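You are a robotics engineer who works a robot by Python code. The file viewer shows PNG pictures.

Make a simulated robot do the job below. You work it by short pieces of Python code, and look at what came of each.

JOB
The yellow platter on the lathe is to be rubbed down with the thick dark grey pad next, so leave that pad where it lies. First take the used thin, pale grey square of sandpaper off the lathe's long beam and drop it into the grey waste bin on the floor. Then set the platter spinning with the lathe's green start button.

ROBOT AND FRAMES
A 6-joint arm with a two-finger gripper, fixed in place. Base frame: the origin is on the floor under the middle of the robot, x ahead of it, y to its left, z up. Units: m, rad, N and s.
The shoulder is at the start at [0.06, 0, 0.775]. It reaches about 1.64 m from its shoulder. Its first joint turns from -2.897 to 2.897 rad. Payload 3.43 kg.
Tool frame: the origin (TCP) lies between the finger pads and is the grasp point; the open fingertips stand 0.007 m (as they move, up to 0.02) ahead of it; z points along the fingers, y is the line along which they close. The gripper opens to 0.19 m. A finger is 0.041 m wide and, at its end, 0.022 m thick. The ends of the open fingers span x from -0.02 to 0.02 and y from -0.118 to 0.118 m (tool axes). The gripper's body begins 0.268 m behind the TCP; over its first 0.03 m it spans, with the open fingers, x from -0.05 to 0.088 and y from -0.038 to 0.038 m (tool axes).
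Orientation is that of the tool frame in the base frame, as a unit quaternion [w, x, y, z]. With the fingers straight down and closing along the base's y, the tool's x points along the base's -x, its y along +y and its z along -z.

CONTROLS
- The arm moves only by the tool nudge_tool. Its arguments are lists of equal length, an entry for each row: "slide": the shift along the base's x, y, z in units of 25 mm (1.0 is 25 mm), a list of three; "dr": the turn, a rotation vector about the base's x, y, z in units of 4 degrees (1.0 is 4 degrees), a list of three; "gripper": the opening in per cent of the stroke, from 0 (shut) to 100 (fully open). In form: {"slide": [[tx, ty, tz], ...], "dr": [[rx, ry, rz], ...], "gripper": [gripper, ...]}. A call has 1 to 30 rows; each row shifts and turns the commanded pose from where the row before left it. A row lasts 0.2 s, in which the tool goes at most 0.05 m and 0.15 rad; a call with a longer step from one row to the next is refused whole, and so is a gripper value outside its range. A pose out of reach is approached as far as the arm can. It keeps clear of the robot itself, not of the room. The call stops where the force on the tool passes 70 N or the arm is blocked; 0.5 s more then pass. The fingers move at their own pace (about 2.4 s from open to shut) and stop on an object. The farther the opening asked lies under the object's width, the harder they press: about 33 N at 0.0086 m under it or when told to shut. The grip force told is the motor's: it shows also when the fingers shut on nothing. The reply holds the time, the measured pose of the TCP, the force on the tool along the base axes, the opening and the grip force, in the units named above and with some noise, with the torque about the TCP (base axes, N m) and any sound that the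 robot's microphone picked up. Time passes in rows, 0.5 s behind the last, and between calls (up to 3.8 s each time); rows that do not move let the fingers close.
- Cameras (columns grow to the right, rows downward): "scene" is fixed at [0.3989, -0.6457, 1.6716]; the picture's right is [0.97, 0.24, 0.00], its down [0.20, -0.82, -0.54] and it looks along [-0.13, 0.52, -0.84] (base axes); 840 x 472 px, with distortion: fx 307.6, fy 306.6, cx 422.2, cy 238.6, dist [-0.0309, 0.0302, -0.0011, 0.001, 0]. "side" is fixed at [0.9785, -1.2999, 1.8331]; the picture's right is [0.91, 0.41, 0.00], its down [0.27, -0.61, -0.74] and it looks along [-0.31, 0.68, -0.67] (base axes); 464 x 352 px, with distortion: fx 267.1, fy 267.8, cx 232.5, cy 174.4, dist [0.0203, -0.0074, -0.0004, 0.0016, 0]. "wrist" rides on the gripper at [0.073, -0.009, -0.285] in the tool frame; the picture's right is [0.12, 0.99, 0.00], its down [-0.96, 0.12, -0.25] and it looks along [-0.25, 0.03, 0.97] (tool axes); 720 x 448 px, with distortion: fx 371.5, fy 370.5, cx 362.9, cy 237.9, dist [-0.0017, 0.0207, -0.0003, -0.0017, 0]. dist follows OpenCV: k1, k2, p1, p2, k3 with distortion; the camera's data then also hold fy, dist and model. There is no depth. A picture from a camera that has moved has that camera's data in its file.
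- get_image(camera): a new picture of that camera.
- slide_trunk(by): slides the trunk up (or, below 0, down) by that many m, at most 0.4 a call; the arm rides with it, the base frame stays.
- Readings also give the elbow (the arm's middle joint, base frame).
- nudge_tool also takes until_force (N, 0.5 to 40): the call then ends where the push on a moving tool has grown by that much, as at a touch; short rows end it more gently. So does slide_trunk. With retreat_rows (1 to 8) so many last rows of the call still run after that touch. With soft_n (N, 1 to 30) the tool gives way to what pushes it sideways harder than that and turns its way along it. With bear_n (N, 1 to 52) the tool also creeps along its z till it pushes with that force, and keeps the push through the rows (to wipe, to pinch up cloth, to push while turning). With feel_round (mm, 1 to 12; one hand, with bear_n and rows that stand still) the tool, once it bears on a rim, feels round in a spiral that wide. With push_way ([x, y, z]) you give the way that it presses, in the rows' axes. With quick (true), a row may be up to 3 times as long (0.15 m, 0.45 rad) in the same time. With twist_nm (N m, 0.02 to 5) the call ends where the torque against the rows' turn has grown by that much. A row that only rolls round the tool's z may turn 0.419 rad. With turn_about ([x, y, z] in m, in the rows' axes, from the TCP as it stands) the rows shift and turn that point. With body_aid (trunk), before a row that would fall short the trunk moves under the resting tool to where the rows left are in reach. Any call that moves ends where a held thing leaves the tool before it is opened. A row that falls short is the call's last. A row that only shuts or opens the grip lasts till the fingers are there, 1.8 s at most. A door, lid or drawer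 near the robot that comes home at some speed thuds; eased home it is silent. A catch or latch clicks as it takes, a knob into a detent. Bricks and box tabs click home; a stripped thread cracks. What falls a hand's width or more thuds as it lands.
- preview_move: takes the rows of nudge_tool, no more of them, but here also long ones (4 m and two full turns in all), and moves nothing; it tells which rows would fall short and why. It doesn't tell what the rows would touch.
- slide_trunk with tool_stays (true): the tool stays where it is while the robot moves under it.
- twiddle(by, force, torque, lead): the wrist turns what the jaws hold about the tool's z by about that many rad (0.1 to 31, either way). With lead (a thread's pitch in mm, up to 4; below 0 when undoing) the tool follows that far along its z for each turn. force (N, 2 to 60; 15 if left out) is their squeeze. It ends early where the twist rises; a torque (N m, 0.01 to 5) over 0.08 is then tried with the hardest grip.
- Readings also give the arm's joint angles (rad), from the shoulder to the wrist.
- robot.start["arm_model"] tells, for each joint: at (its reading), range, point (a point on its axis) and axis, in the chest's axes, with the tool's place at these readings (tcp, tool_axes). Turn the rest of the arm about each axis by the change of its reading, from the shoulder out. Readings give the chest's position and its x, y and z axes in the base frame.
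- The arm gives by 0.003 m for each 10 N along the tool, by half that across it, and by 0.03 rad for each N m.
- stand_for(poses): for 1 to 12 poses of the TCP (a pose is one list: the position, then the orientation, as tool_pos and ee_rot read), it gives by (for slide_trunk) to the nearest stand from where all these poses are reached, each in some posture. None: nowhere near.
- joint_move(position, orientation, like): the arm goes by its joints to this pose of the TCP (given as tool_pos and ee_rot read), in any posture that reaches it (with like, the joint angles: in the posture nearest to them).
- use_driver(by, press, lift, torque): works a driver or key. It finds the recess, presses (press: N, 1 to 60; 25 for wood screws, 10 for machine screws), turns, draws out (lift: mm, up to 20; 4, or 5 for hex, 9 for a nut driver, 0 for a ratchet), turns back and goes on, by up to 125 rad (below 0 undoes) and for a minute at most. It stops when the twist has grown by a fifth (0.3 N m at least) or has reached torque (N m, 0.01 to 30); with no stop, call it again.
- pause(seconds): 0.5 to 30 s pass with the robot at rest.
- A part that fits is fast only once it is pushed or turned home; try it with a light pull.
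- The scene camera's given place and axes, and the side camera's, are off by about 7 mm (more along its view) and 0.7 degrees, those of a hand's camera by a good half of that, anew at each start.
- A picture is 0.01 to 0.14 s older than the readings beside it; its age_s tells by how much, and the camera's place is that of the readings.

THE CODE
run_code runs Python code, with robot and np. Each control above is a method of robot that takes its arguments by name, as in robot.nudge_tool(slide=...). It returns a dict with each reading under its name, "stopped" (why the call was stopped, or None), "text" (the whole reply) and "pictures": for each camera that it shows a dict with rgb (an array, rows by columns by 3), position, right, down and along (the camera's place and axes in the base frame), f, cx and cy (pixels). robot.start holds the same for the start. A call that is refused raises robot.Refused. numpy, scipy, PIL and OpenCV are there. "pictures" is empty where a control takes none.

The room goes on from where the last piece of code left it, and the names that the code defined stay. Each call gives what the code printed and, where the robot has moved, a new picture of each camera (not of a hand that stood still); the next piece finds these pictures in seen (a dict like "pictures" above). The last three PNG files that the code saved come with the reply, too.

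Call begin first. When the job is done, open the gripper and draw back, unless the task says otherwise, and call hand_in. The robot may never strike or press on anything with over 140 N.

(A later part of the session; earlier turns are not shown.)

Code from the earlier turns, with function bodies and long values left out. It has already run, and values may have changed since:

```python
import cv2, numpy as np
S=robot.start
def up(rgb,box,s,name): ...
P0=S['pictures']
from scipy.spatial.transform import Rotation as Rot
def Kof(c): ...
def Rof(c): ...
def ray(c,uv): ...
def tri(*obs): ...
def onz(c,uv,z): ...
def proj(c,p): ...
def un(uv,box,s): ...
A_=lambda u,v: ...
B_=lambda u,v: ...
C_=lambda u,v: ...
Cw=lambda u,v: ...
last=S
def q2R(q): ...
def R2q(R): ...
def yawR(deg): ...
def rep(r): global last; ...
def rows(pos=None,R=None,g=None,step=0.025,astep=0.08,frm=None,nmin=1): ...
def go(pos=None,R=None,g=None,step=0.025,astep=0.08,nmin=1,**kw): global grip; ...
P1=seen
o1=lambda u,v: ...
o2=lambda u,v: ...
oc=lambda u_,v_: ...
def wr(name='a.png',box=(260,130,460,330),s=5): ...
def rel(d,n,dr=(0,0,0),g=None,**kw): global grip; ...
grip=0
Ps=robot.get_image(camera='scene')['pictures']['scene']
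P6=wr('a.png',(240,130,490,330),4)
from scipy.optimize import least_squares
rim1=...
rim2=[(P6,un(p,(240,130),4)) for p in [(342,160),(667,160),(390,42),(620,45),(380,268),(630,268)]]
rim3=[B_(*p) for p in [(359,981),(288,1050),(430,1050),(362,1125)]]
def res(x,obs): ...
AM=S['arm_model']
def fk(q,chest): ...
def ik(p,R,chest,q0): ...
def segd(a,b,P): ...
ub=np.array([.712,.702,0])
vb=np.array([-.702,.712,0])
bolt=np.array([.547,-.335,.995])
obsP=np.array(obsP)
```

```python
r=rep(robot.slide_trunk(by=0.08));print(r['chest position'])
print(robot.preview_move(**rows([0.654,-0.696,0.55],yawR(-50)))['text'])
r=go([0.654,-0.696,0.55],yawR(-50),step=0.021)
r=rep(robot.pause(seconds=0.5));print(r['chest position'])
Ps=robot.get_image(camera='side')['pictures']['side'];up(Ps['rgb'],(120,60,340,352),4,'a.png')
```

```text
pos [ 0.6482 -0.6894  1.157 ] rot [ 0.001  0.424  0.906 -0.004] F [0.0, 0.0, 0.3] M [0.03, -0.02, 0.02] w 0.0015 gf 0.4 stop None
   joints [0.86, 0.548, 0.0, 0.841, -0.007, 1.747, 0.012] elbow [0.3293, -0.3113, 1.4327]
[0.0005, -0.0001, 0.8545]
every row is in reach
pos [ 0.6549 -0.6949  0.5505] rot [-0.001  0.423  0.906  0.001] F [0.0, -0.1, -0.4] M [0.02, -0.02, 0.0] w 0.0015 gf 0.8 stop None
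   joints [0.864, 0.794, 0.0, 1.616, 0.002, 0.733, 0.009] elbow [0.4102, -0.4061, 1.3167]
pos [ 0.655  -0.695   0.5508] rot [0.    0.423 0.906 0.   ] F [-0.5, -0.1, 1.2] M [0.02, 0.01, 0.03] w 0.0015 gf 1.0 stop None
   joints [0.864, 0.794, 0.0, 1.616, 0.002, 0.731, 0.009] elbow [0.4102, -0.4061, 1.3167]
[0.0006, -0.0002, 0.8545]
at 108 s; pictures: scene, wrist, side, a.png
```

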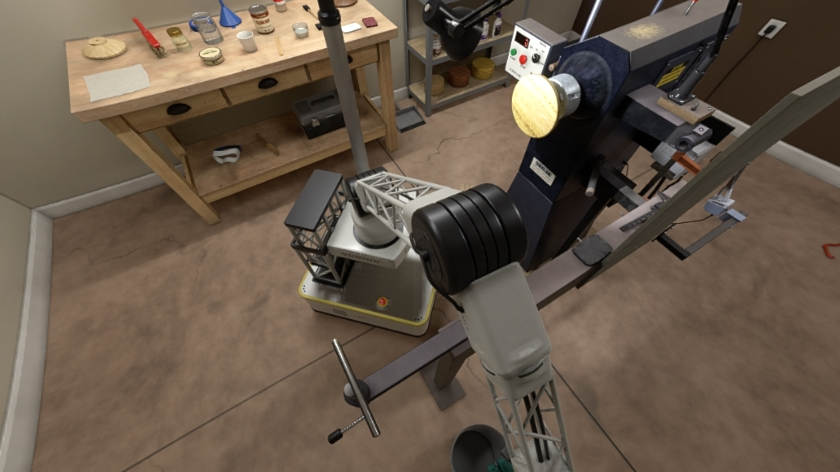

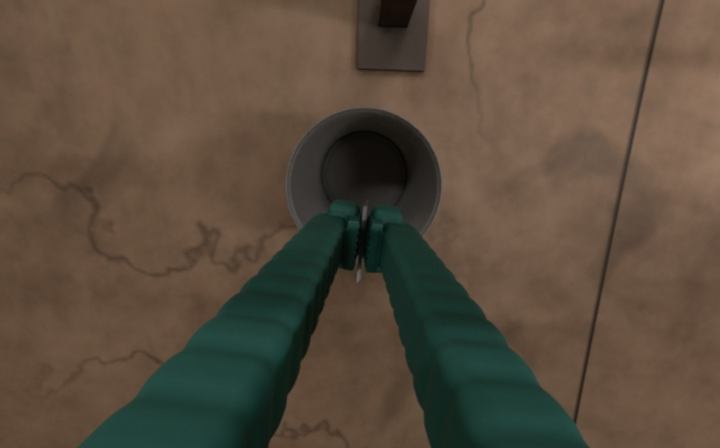

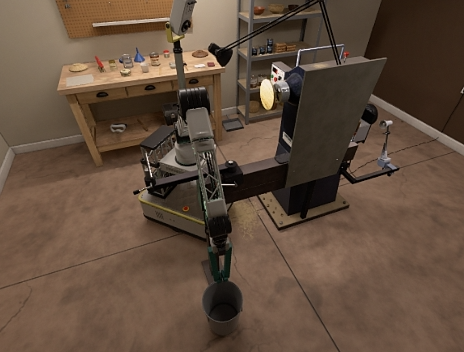

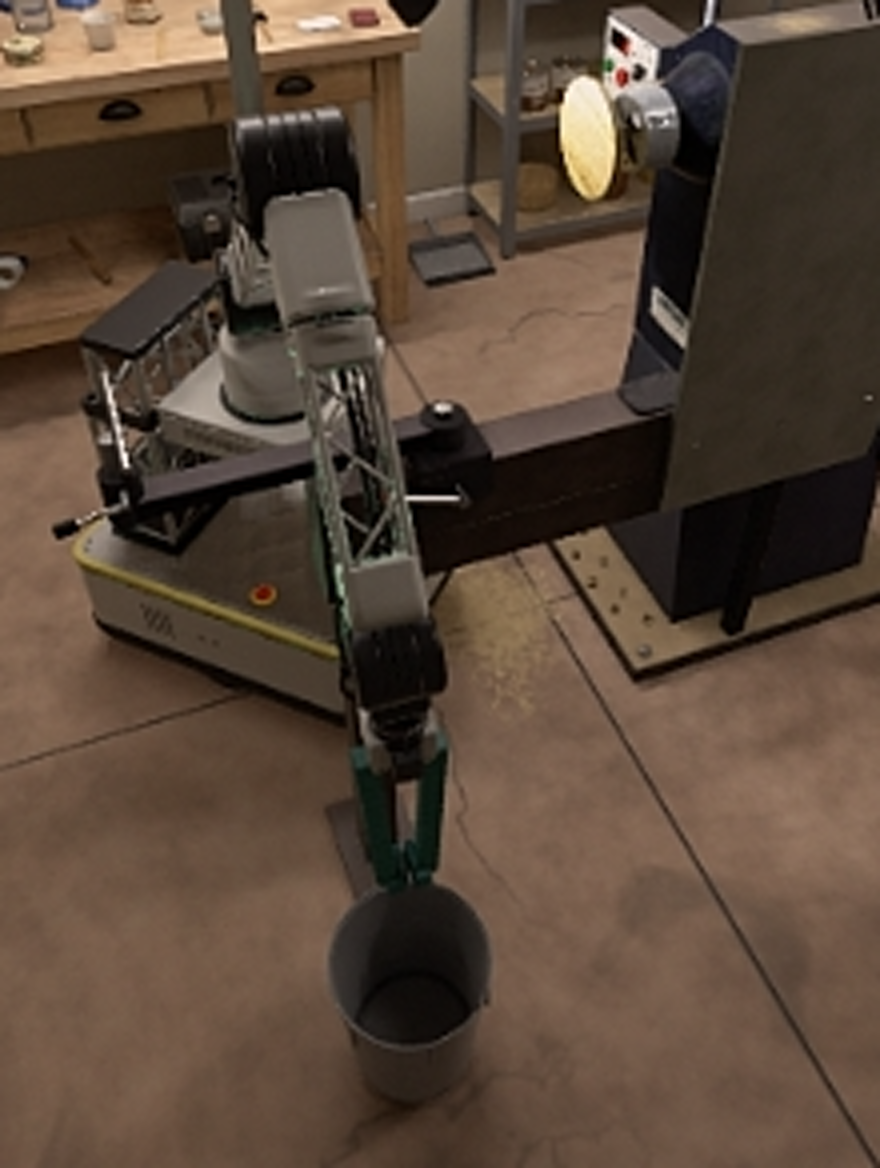

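```python
P7=seen['wrist']
rim4=[(P7,p) for p in [(286,185),(441,185),(364,107.5),(309,130),(419,130),(299,228),(428,228)]]
s=least_squares(res,[.65,-.69,.27,.12],args=(rim1+rim2+rim4,));print(s.x,np.abs(s.fun).max())
bx=s.x
r=go([bx[0],bx[1],0.40],yawR(-50),step=0.015)
r=go([bx[0],bx[1],0.32],yawR(-50),step=0.005,until_force=5)
r=rep(robot.pause(seconds=0.5));print(r['chest position'])
Ps=robot.get_image(camera='side')['pictures']['side'];up(Ps['rgb'],(120,60,340,352),4,'a.png')
```

```text
[ 0.654  -0.6931  0.245   0.1215] 0.004637554680375952
pos [ 0.654  -0.6929  0.4031] rot [0.    0.423 0.906 0.   ] F [-0.7, 0.0, 0.4] M [-0.01, 0.0, -0.02] w 0.0015 gf 0.9 stop None
   joints [0.862, 0.948, 0.0, 1.641, 0.002, 0.553, 0.01] elbow [0.4485, -0.4598, 1.2247]
pos [ 0.6538 -0.6938  0.3177] rot [0.001 0.421 0.907 0.   ] F [0.4, 1.0, 0.2] M [0.07, 0.01, 0.01] w 0.0015 gf 0.3 stop None
   joints [0.862, 1.047, 0.0, 1.62, 0.002, 0.475, 0.01] elbow [0.4757, -0.4855, 1.1668]
pos [ 0.6537 -0.6938  0.3177] rot [0.001 0.423 0.906 0.   ] F [0.0, 0.9, -0.1] M [-0.01, 0.02, 0.0] w 0.0015 gf 0.4 stop None
   joints [0.862, 1.047, 0.0, 1.62, 0.002, 0.475, 0.01] elbow [0.4757, -0.4855, 1.1668]
[0.0006, -0.0002, 0.8545]
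at 115 s; pictures: scene, wrist, side, a.png
```

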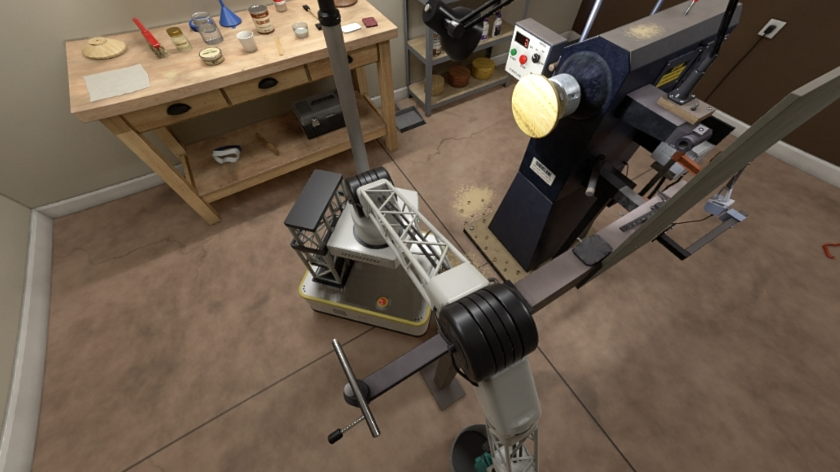

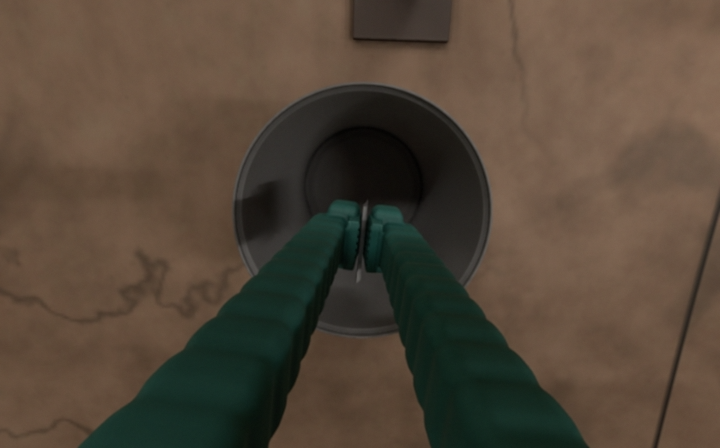

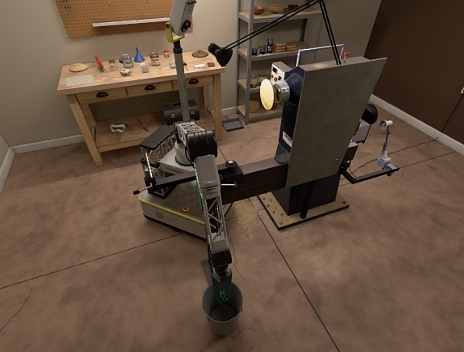

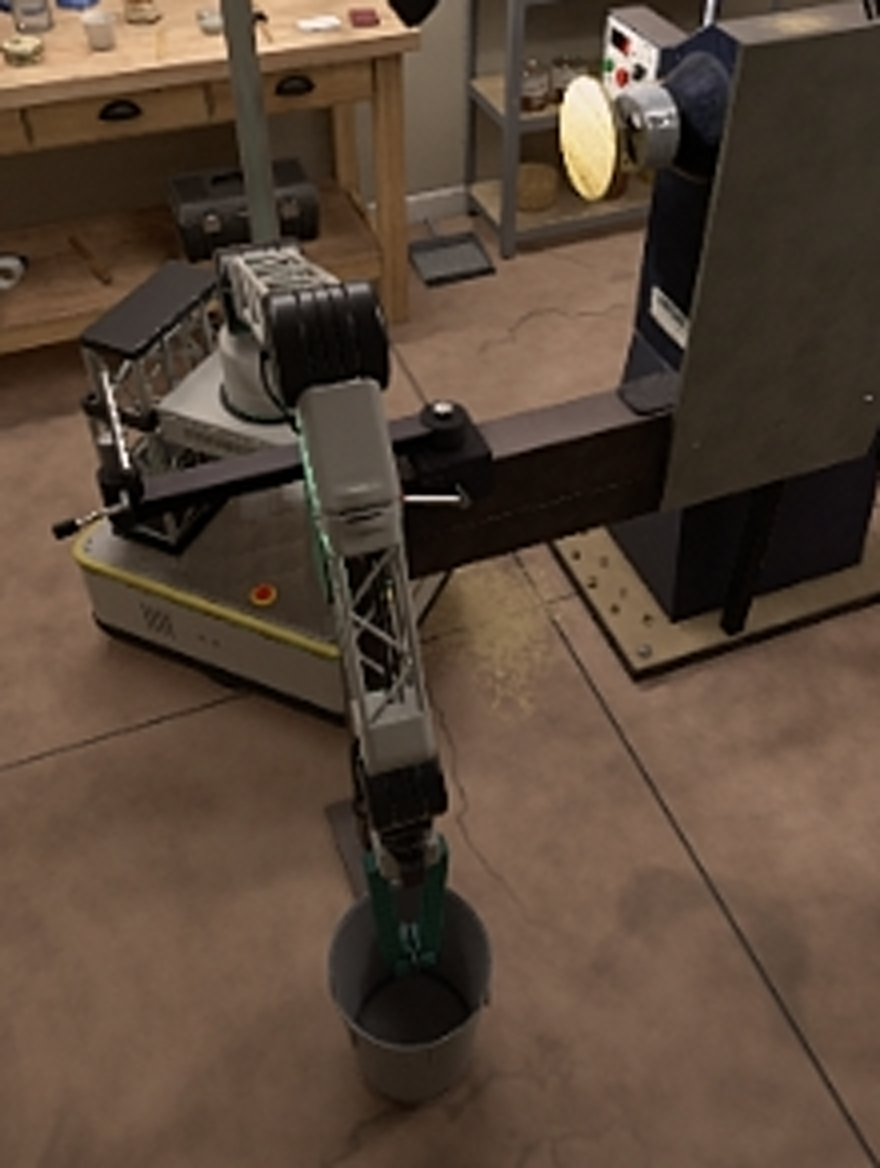

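```python
r=rel([0,0,0],8,g=55);print(r['text'])
r=rep(robot.pause(seconds=1.5))
P8=wr('a.png',(230,80,500,340),4)
```

```text
pos [ 0.6534 -0.6942  0.3174] rot [-0.002  0.42   0.908  0.004] F [-0.2, 0.1, -0.1] M [0.01, 0.02, -0.02] w 0.1042 gf 0.0 stop None
   joints [0.864, 1.051, 0.0, 1.611, 0.01, 0.489, -0.009] elbow [0.475, -0.4856, 1.1635]
clock: 118.0
tool_pos: [0.6534, -0.6942, 0.3174]
ee_rot: [-0.002, 0.42, 0.908, 0.004]
ft_force: [-0.2, 0.1, -0.1]
mean force: [-0.11, 0.05, -0.07]
moment: [0.01, 0.02, -0.02]
width: 0.1042
gripper_force: 0.0
joint angles: [0.864, 1.051, 0.0, 1.611, 0.01, 0.489, -0.009]
elbow: [0.475, -0.4856, 1.1635]
joints allow a turn about the tool's z of: [2.967, -2.967]
trunk travel left (down, up): [-0.23, 0.01]
chest position: [0.0006, -0.0002, 0.8545]
chest axes: [[1.0, 0.0, -0.0001], [0.0, 1.0, 0.0003], [0.0001, -0.0003, 1.0]]
pos [ 0.6534 -0.6942  0.3174] rot [-0.002  0.42   0.908  0.004] F [0.0, -0.2, -0.3] M [0.03, -0.01, -0.03] w 0.1042 gf 0.2 stop None
   joints [0.864, 1.051, 0.0, 1.611, 0.01, 0.489, -0.009] elbow [0.475, -0.4856, 1.1635]
at 120 s; pictures: scene, wrist, side, a.png
```

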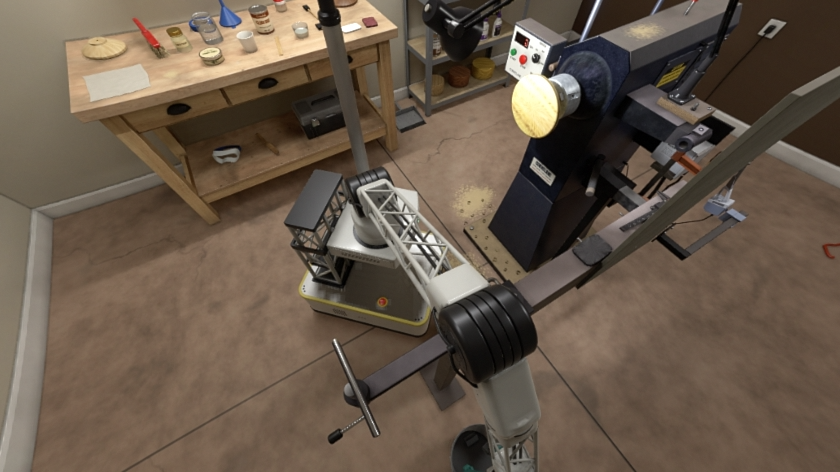

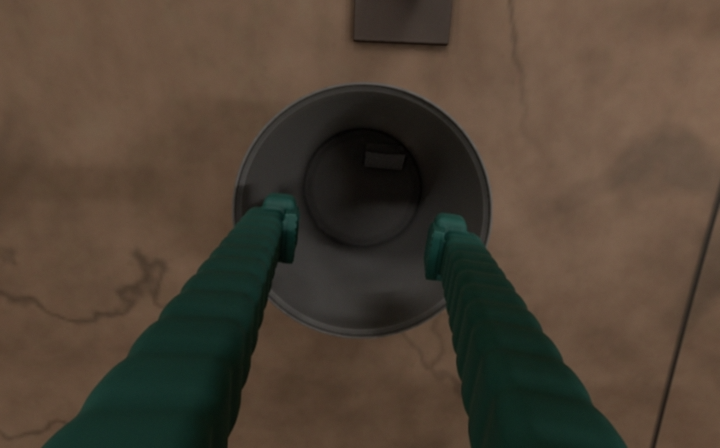

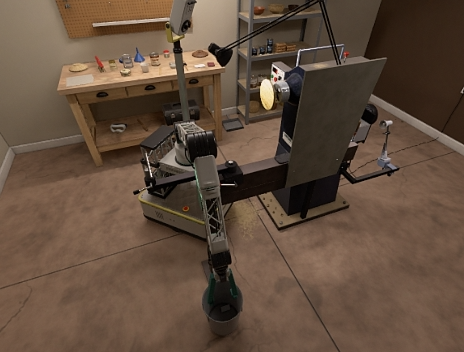

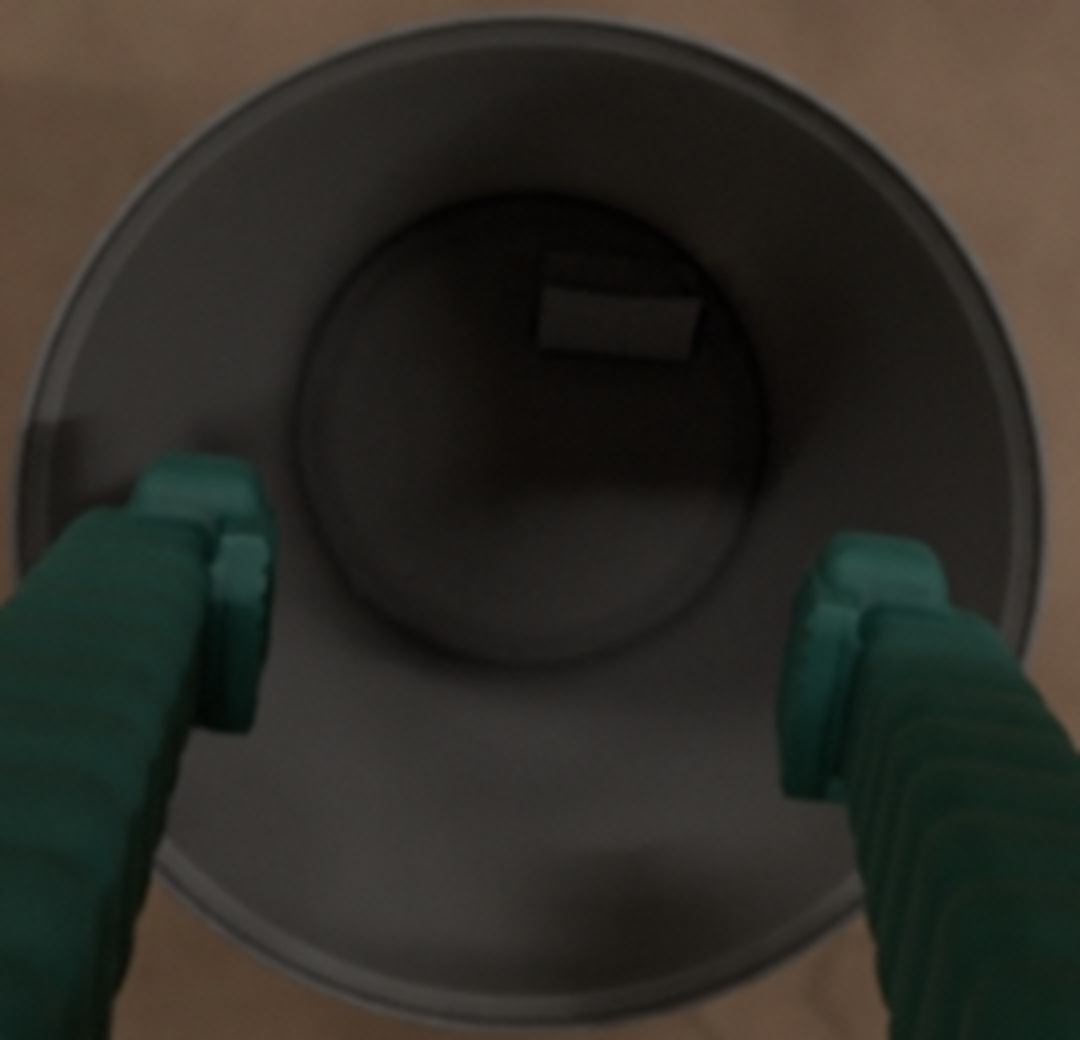

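```python
r=go([0.654,-0.693,0.6],yawR(-50),step=0.025)
r=go([0.654,-0.693,1.12],yawR(-50),step=0.035)
r=rep(robot.pause(seconds=0.5))
Ps=robot.get_image(camera='side')['pictures']['side'];up(Ps['rgb'],(160,0,400,140),5,'a.png')
Pn=robot.get_image(camera='scene')['pictures']['scene'];up(Pn['rgb'],(400,0,760,150),4,'b.png')
```

```text
pos [ 0.6534 -0.6894  0.5997] rot [ 0.     0.423  0.906 -0.002] F [-0.3, 0.4, 0.2] M [0.03, 0.03, 0.01] w 0.1042 gf 0.2 stop None
   joints [0.859, 0.744, 0.0, 1.611, -0.003, 0.784, 0.019] elbow [0.3952, -0.3885, 1.3463]
pos [ 0.6549 -0.6963  1.1208] rot [0.    0.423 0.906 0.001] F [-1.0, 0.6, 0.2] M [0.01, -0.05, 0.02] w 0.1042 gf 0.1 stop None
   joints [0.864, 0.55, 0.0, 0.913, 0.002, 1.679, 0.01] elbow [0.328, -0.3131, 1.4337]
pos [ 0.6548 -0.6962  1.1209] rot [0.    0.423 0.906 0.001] F [0.2, 0.1, -0.1] M [0.0, -0.04, 0.05] w 0.1042 gf 0.2 stop None
   joints [0.864, 0.55, 0.0, 0.913, 0.002, 1.679, 0.01] elbow [0.3276, -0.3102, 1.4313]
at 127 s; pictures: scene, wrist, side, a.png, b.png
```

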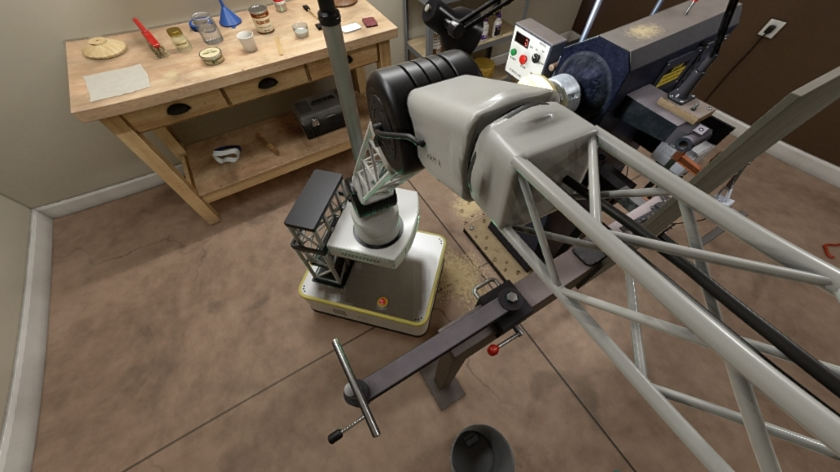

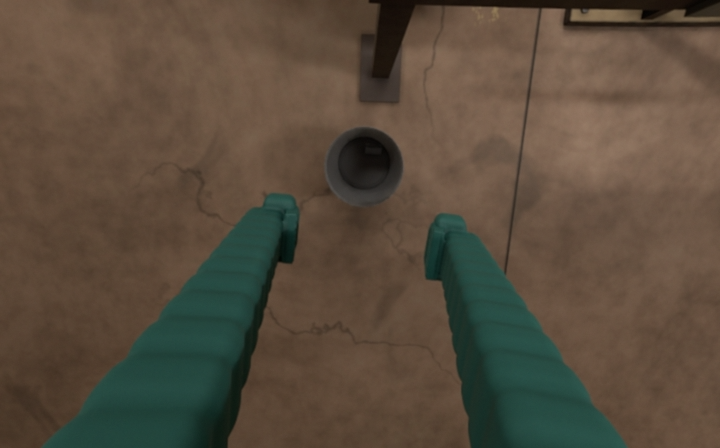

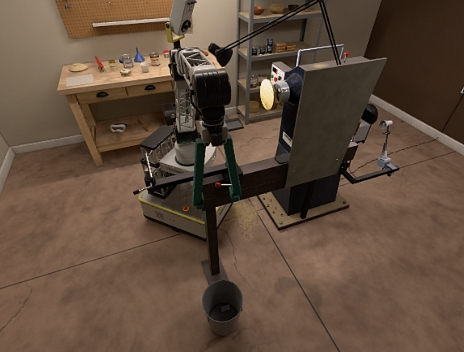

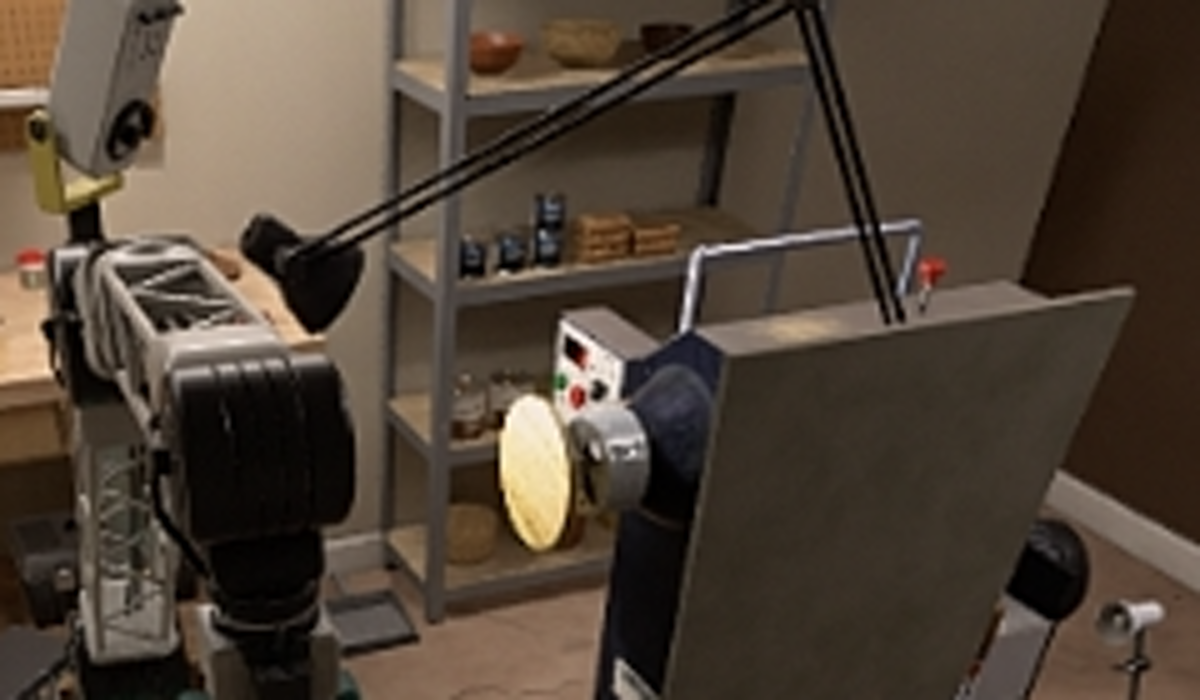

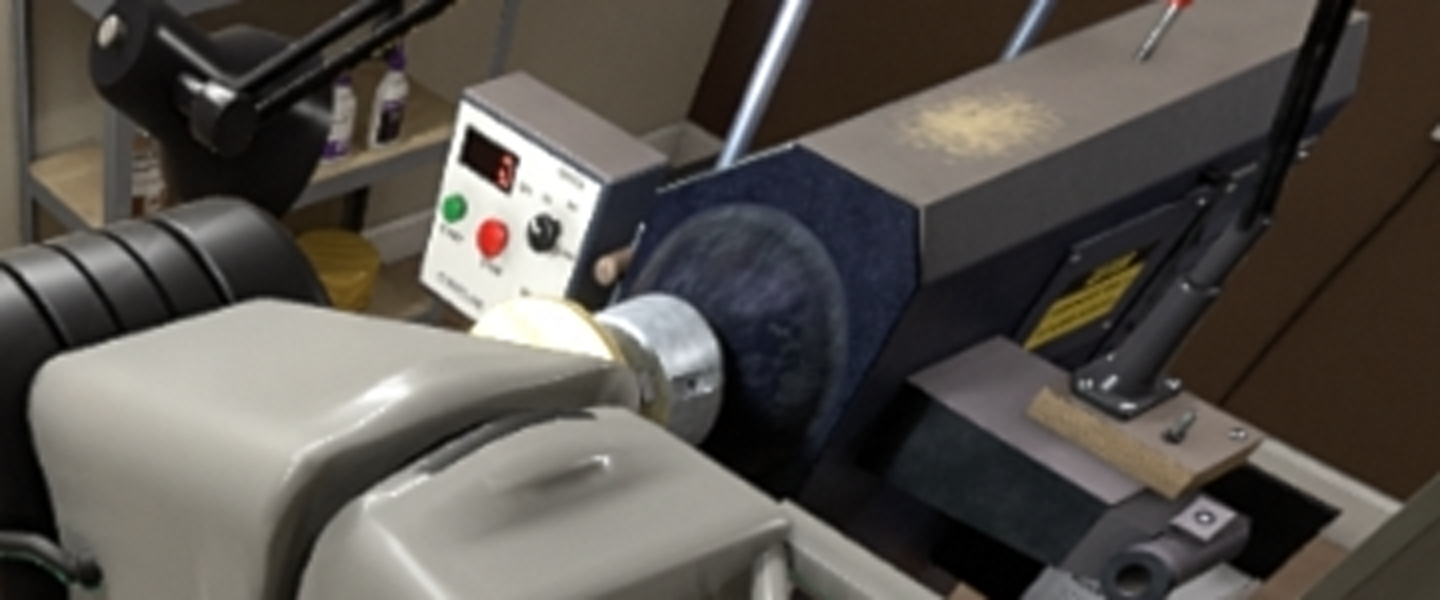

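```python
SA=lambda u_,v_:(Ps,un((u_,v_),(160,0),5))
SB=lambda u_,v_:(Pn,un((u_,v_),(400,0),4))
print('lamp back',tri(SA(255,228),SB(112,32)))
print('lamp joint',tri(SA(297,264),SB(222,112)))
print('lamp shade',tri(SA(330,285),SB(250,125)))
print('lamp arm dir pts')
# lamp arm as the meeting of two planes
def plane(a,b):
    o,d1=ray(*a);_,d2=ray(*b);n=np.cross(d1,d2);return o,n/np.linalg.norm(n)
def hit(a,pl):
    o,d=ray(*a);return o+d*((pl[0]-o)@pl[1])/(d@pl[1])
pl=plane(SB(240,100),SB(420,0))
for p in [(310,250),(500,148),(795,0)]: print(hit(SA(*p),pl))
pl=plane(SB(1262,200),SB(1335,0))
for p in [(893,320),(805,10)]: print(hit(SA(*p),pl))
print('panel TL',tri(SA(560,318),SB(467,97)))
print('panel TR',tri(SA(625,365),SB(605,183)))
print('green',tri(SA(561,381),SB(455,208)))
print('red',tri(SA(577,397),SB(492,238)))
print('knob',tri(SA(598,390),SB(543,232)))
print('head top',tri(SA(720,355),SB(918,207)),tri(SA(690,328),SB(797,145)))
# mast
pl=plane((Pn,(327,5)),(Pn,(360,165)))
for p in [(176,45),(183,100)]: print('mast',hit((P7s:=Ps,p),pl))
print('head',onz(Ps,(182,15),1.6),onz(Ps,(182,15),1.7))
up(P0['scene']['rgb'],(400,0,520,80),6,'a.png');up(Pn['rgb'],(400,0,520,80),6,'b.png')
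```

```text
lamp back (array([0.228 , 0.0764, 1.3853]), [0.0083, 0.0083])
lamp joint (array([0.2923, 0.0498, 1.3649]), [0.0092, 0.0092])
lamp shade (array([0.2974, 0.1223, 1.3254]), [0.0125, 0.0125])
lamp arm dir pts
[0.2872 0.0851 1.3594]
[0.4878 0.1168 1.4718]
[0.7385 0.1905 1.601 ]
[0.8882 0.2995 1.301 ]
[0.742  0.2362 1.5865]
panel TL (array([0.4243, 0.6201, 1.1493]), [0.0146, 0.0146])
panel TR (array([0.5505, 0.5259, 1.1351]), [0.0149, 0.0149])
green (array([0.4362, 0.6199, 1.0586]), [0.0134, 0.0134])
red (array([0.4744, 0.5788, 1.0563]), [0.0133, 0.0133])
knob (array([0.5139, 0.5387, 1.0872]), [0.0125, 0.0125])
head top (array([0.7142, 0.289 , 1.2512]), [0.0103, 0.0103]) (array([0.6536, 0.3979, 1.2358]), [0.0091, 0.0091])
mast [0.0172 0.0478 1.3602]
mast [-0.0039  0.074   1.0102]
head [ 0.324  -0.3183  1.6   ] [ 0.6048 -0.7394  1.7   ]
at 127 s; pictures: a.png, b.png
```

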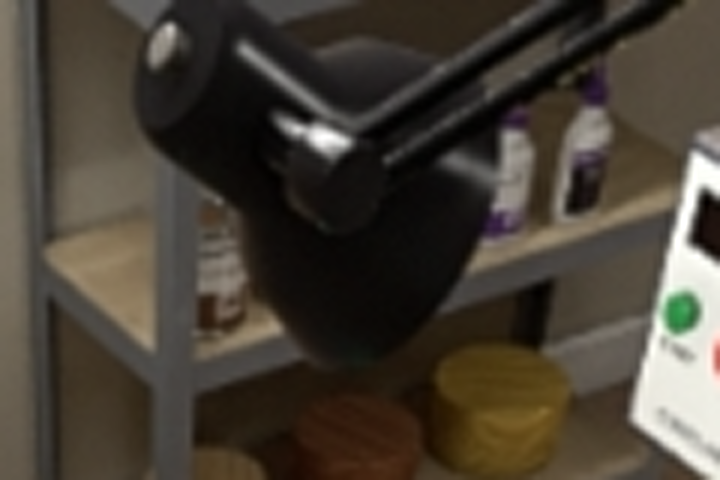

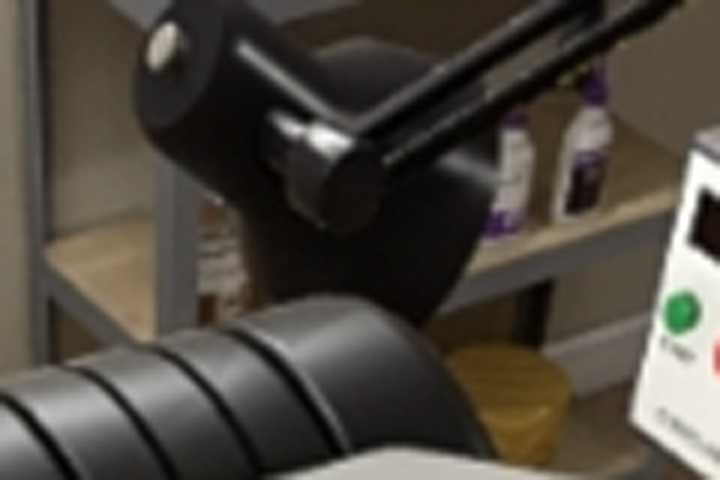

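```python
def chest(): return np.array(last['chest position'])
def jrows(qs,step=0.035,astep=0.09,g=None):
    ch=chest();out=dict(slide=[],dr=[],gripper=[]);path=[]
    q0=np.array(last['joint angles'],float)
    for q1 in qs:
        q1=np.array(q1,float);n=1
        while True:
            Q=[q0+(q1-q0)*i/n for i in range(n+1)];F=[fk(q,ch) for q in Q]
            d=[F[i+1][0][-1]-F[i][0][-1] for i in range(n)];a=[(F[i+1][1]*F[i][1].inv()).as_rotvec() for i in range(n)]
            if max(map(np.linalg.norm,d))<=step and max(map(np.linalg.norm,a))<=astep and np.abs(q1-q0).max()/n<=0.1: break
            n+=1
        out['slide']+=[(x/.025).tolist() for x in d];out['dr']+=[(x/np.radians(4)).tolist() for x in a];path+=Q[1:];q0=q1
    out['gripper']=[grip if g is None else g]*len(out['slide'])
    return out,path
def segpts(a,b,n=10): return [np.array(a)+(np.array(b)-np.array(a))*i/n for i in range(n+1)]
OB={'lamp':[(p,.04) for p in segpts([.228,.076,1.385],[.27,.1,1.35],3)]+[(np.array([.297,.122,1.325]),.075),(np.array([.292,.05,1.365]),.025)],
    'lamparm':[(p,.025) for p in segpts([.29,.07,1.365],[.74,.21,1.61],15)+segpts([.74,.21,1.61],[.98,.33,1.05],15)],
    'platter':[(np.array([.522,.237,1.097])+.08*(np.cos(t)*vb+[0,0,np.sin(t)]),.02) for t in np.arange(0,6.28,.4)],
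    'board':[(np.array([.79,-.138,z])+ub*s,.02) for z in np.arange(.9,1.42,.05) for s in np.arange(0,.5,.05)],
    'rest':[(p,.02) for p in segpts([.19,-.546,1.05],[.314,-.676,1.05])]+[(p,.01) for p in obsP]}
def caps(q,ch):
    pts,R=fk(q,ch);T=R.as_matrix();tcp=pts[-1]
    a4=Rot.from_rotvec([0,0,-q[0]]).apply([0,1,0])
    d=pts[5]-pts[4];d/=np.linalg.norm(d)
    return {'upper':(pts[1],pts[3],.065),'elbow':(pts[3]-a4*.04,pts[3]+a4*.04,.075),'fore':(pts[4]-d*.1,pts[5],.065),'hand':(pts[5],tcp-T[:,2]*.27,.07),
            'fingers':(tcp-T[:,2]*.27,tcp,.045),'cam':(tcp+T@[.08,0,-.30],tcp+T@[.08,0,-.28],.035)}
def clear(path,ch=None,skip=()):
    ch=chest() if ch is None else ch;best={}
    for q in path:
        for ln,(a,b,rad) in caps(q,ch).items():
            for on,ol in OB.items():
                if on in skip: continue
                P=np.array([o[0] for o in ol]);rr=np.array([o[1] for o in ol])
                t=np.clip((P-a)@(b-a)/((b-a)@(b-a)),0,1);dd=(np.linalg.norm(P-a-t[:,None]*(b-a),axis=1)-rr-rad).min()
                if on not in best or dd<best[on][0]: best[on]=(round(float(dd),3),ln)
    return best
def jgo(qs,**kw):
    a,path=jrows(qs,**kw);n=len(a['slide'])
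    for i in range(0,n,30):
        r=robot.nudge_tool(**{k:v[i:i+30] for k,v in a.items()})
        err=np.abs(np.array(r['joint angles'])-path[min(i+30,n)-1]).max()
        if r['stopped'] or err>0.25: print('off',err);break
    return rep(r)
qa=[0.75,0.1,0,1.15,0,1.7,0]
qb=[0.75,-0.05,0,0.9,0,1.2,0]
grip=100
a,path=jrows([qa,qb]);print(len(path),clear(path),fk(qb,chest())[0])
print(robot.preview_move(**{k:v[:30] for k,v in a.items()})['text'])
```

```text
25 {'lamp': (0.065, 'upper'), 'lamparm': (0.119, 'upper'), 'platter': (0.409, 'upper'), 'board': (0.333, 'fingers'), 'rest': (0.269, 'fingers')} [[ 0.0606 -0.0001  0.6402]
 [ 0.0606 -0.0001  0.8546]
 [ 0.0529  0.0072  1.0667]
 [ 0.0694 -0.0083  1.5637]
 [ 0.1366 -0.0709  1.7077]
 [ 0.3281 -0.2494  1.9376]
 [ 0.3736 -0.2916  1.9053]
 [ 0.5975 -0.5004  1.7463]]
every row is in reach
at 127 s; pictures: scene, wrist, side
```

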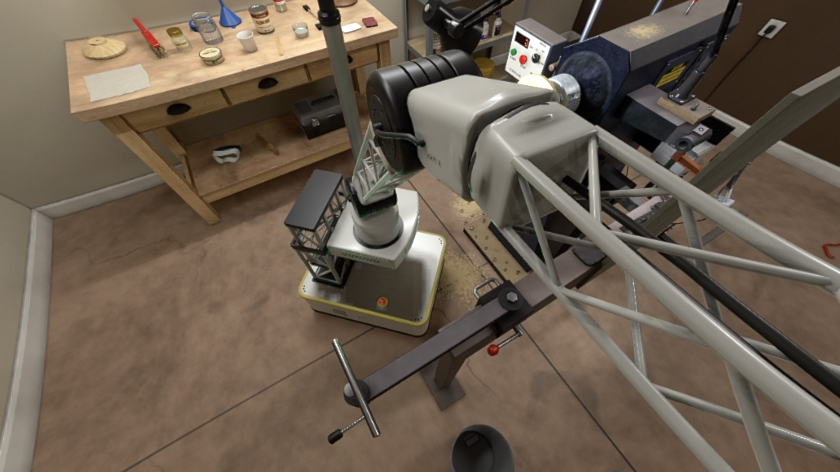

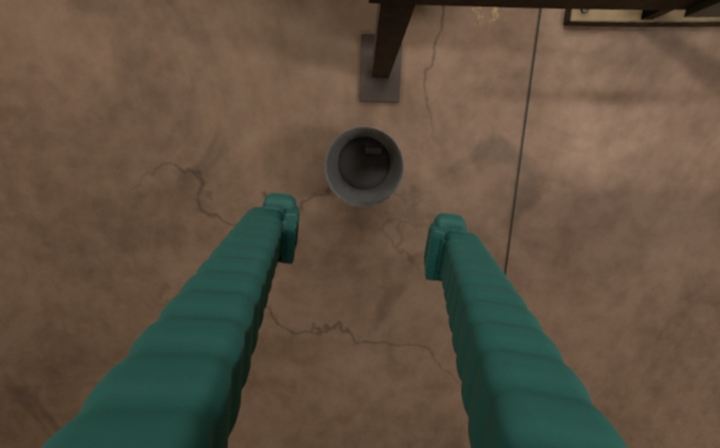

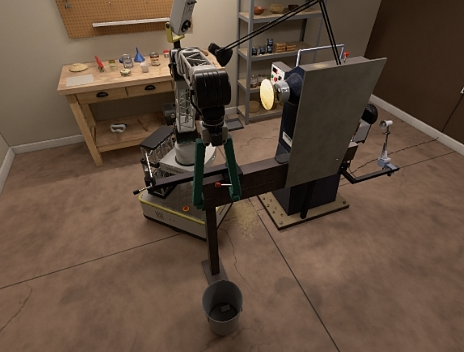

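```python
r=jgo([qa])
r=rep(robot.pause(seconds=0.5))
W=P0['wrist'];R0=q2R(S['ee_rot'])
camp=R0.inv().apply(W['position']-np.array(S['tool_pos']));camR=R0.inv().as_matrix()@Rof(W).T
def vcam(q,ch):
    pts,R=fk(q,ch);M=R.as_matrix()@camR
    c=dict(W);c.update(position=pts[-1]+R.apply(camp),right=M[:,0],down=M[:,1],along=M[:,2]);return c
rng=np.random.default_rng(0);cand=[]
T=np.array([[.228,.076,1.385],[.297,.122,1.3],[.436,.62,1.06]])
for i in range(6000):
    q=np.array([rng.uniform(.6,1.3),rng.uniform(-.05,.2),0,rng.uniform(.8,1.7),rng.uniform(-1.6,1.6),rng.uniform(1.5,1.95),rng.uniform(-2.5,2.5)])
    c=vcam(q,chest());z=(T-c['position'])@c['along']
    if z.min()<.1: continue
    uv=proj(c,T)
    if (uv[:,0]>30).all() and (uv[:,0]<690).all() and (uv[:,1]>20).all() and (uv[:,1]<260).all():
        cand.append((q,uv,c['position']))
print(len(cand))
for q,uv,p in cand[:12]: print(q,uv.round(0).ravel(),p,clear([q]))
```

```text
pos [ 0.5483 -0.457   1.3534] rot [ 0.09   0.364  0.926 -0.036] F [-0.3, -0.6, 0.6] M [0.0, -0.01, 0.02] w 0.1898 gf 0.0 stop None
   joints [0.75, 0.099, 0.0, 1.15, -0.002, 1.698, 0.002] elbow [0.1466, -0.0785, 1.5546]
pos [ 0.548  -0.4569  1.3539] rot [ 0.089  0.365  0.926 -0.034] F [0.8, 0.3, -0.1] M [0.03, -0.02, 0.03] w 0.1898 gf 0.1 stop None
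   joints [0.75, 0.101, 0.0, 1.145, 0.002, 1.703, 0.0] elbow [0.1448, -0.0805, 1.5531]
0
at 131 s; pictures: scene, wrist, side
```

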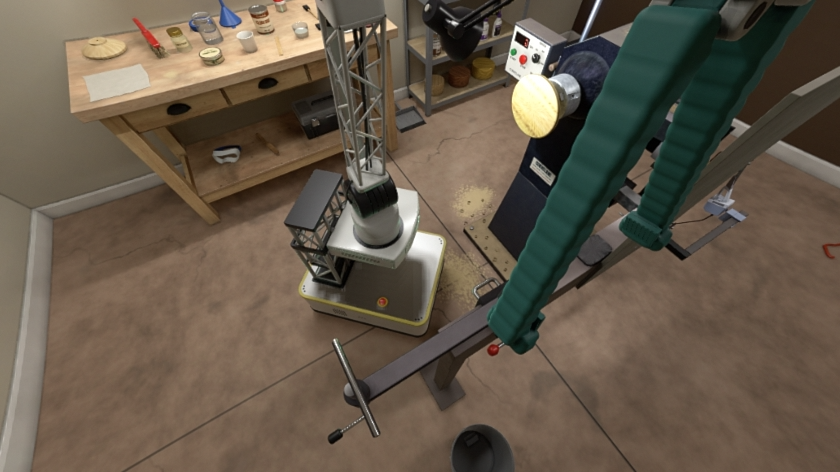

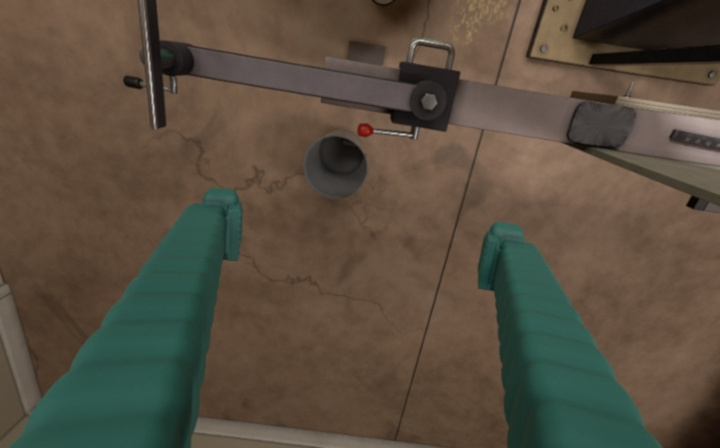

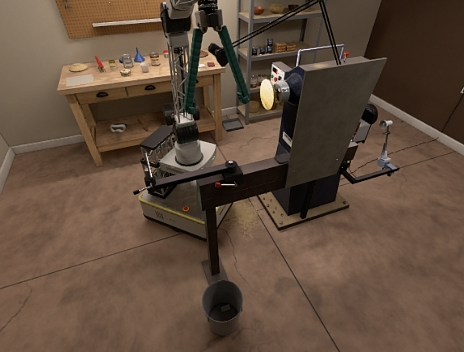

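```python
cand=[]
T=np.array([[.228,.076,1.385],[.297,.122,1.3]])
for i in range(12000):
    q=np.array([rng.uniform(.45,1.0),rng.uniform(-.1,.1),0,rng.uniform(.7,1.9),rng.uniform(-1.6,1.6),rng.uniform(1.7,1.97),rng.uniform(-2.8,2.8)])
    c=vcam(q,chest());z=(T-c['position'])@c['along']
    if z.min()<.1: continue
    uv=proj(c,T)
    if (uv[:,0]>20).all() and (uv[:,0]<700).all() and (uv[:,1]>10).all() and (uv[:,1]<330).all():
        cand.append((q,uv,c['position']))
print(len(cand))
cand.sort(key=lambda c:np.abs(c[1][:,0]-360).max())
for q,uv,p in cand[:15]: print(q.round(2),uv.round(0).ravel(),p.round(2),clear([q]))
```

```text
0
at 131 s; pictures: none, as the robot has not moved
```

```python
P9=seen
up(P9['wrist']['rgb'],(100,0,460,150),4,'a.png')
up(P0['side']['rgb'],(40,40,240,240),6,'b.png')
up(P0['scene']['rgb'],(60,0,400,130),4,'c.png')
```

```text
at 131 s; pictures: a.png, b.png, c.png
```

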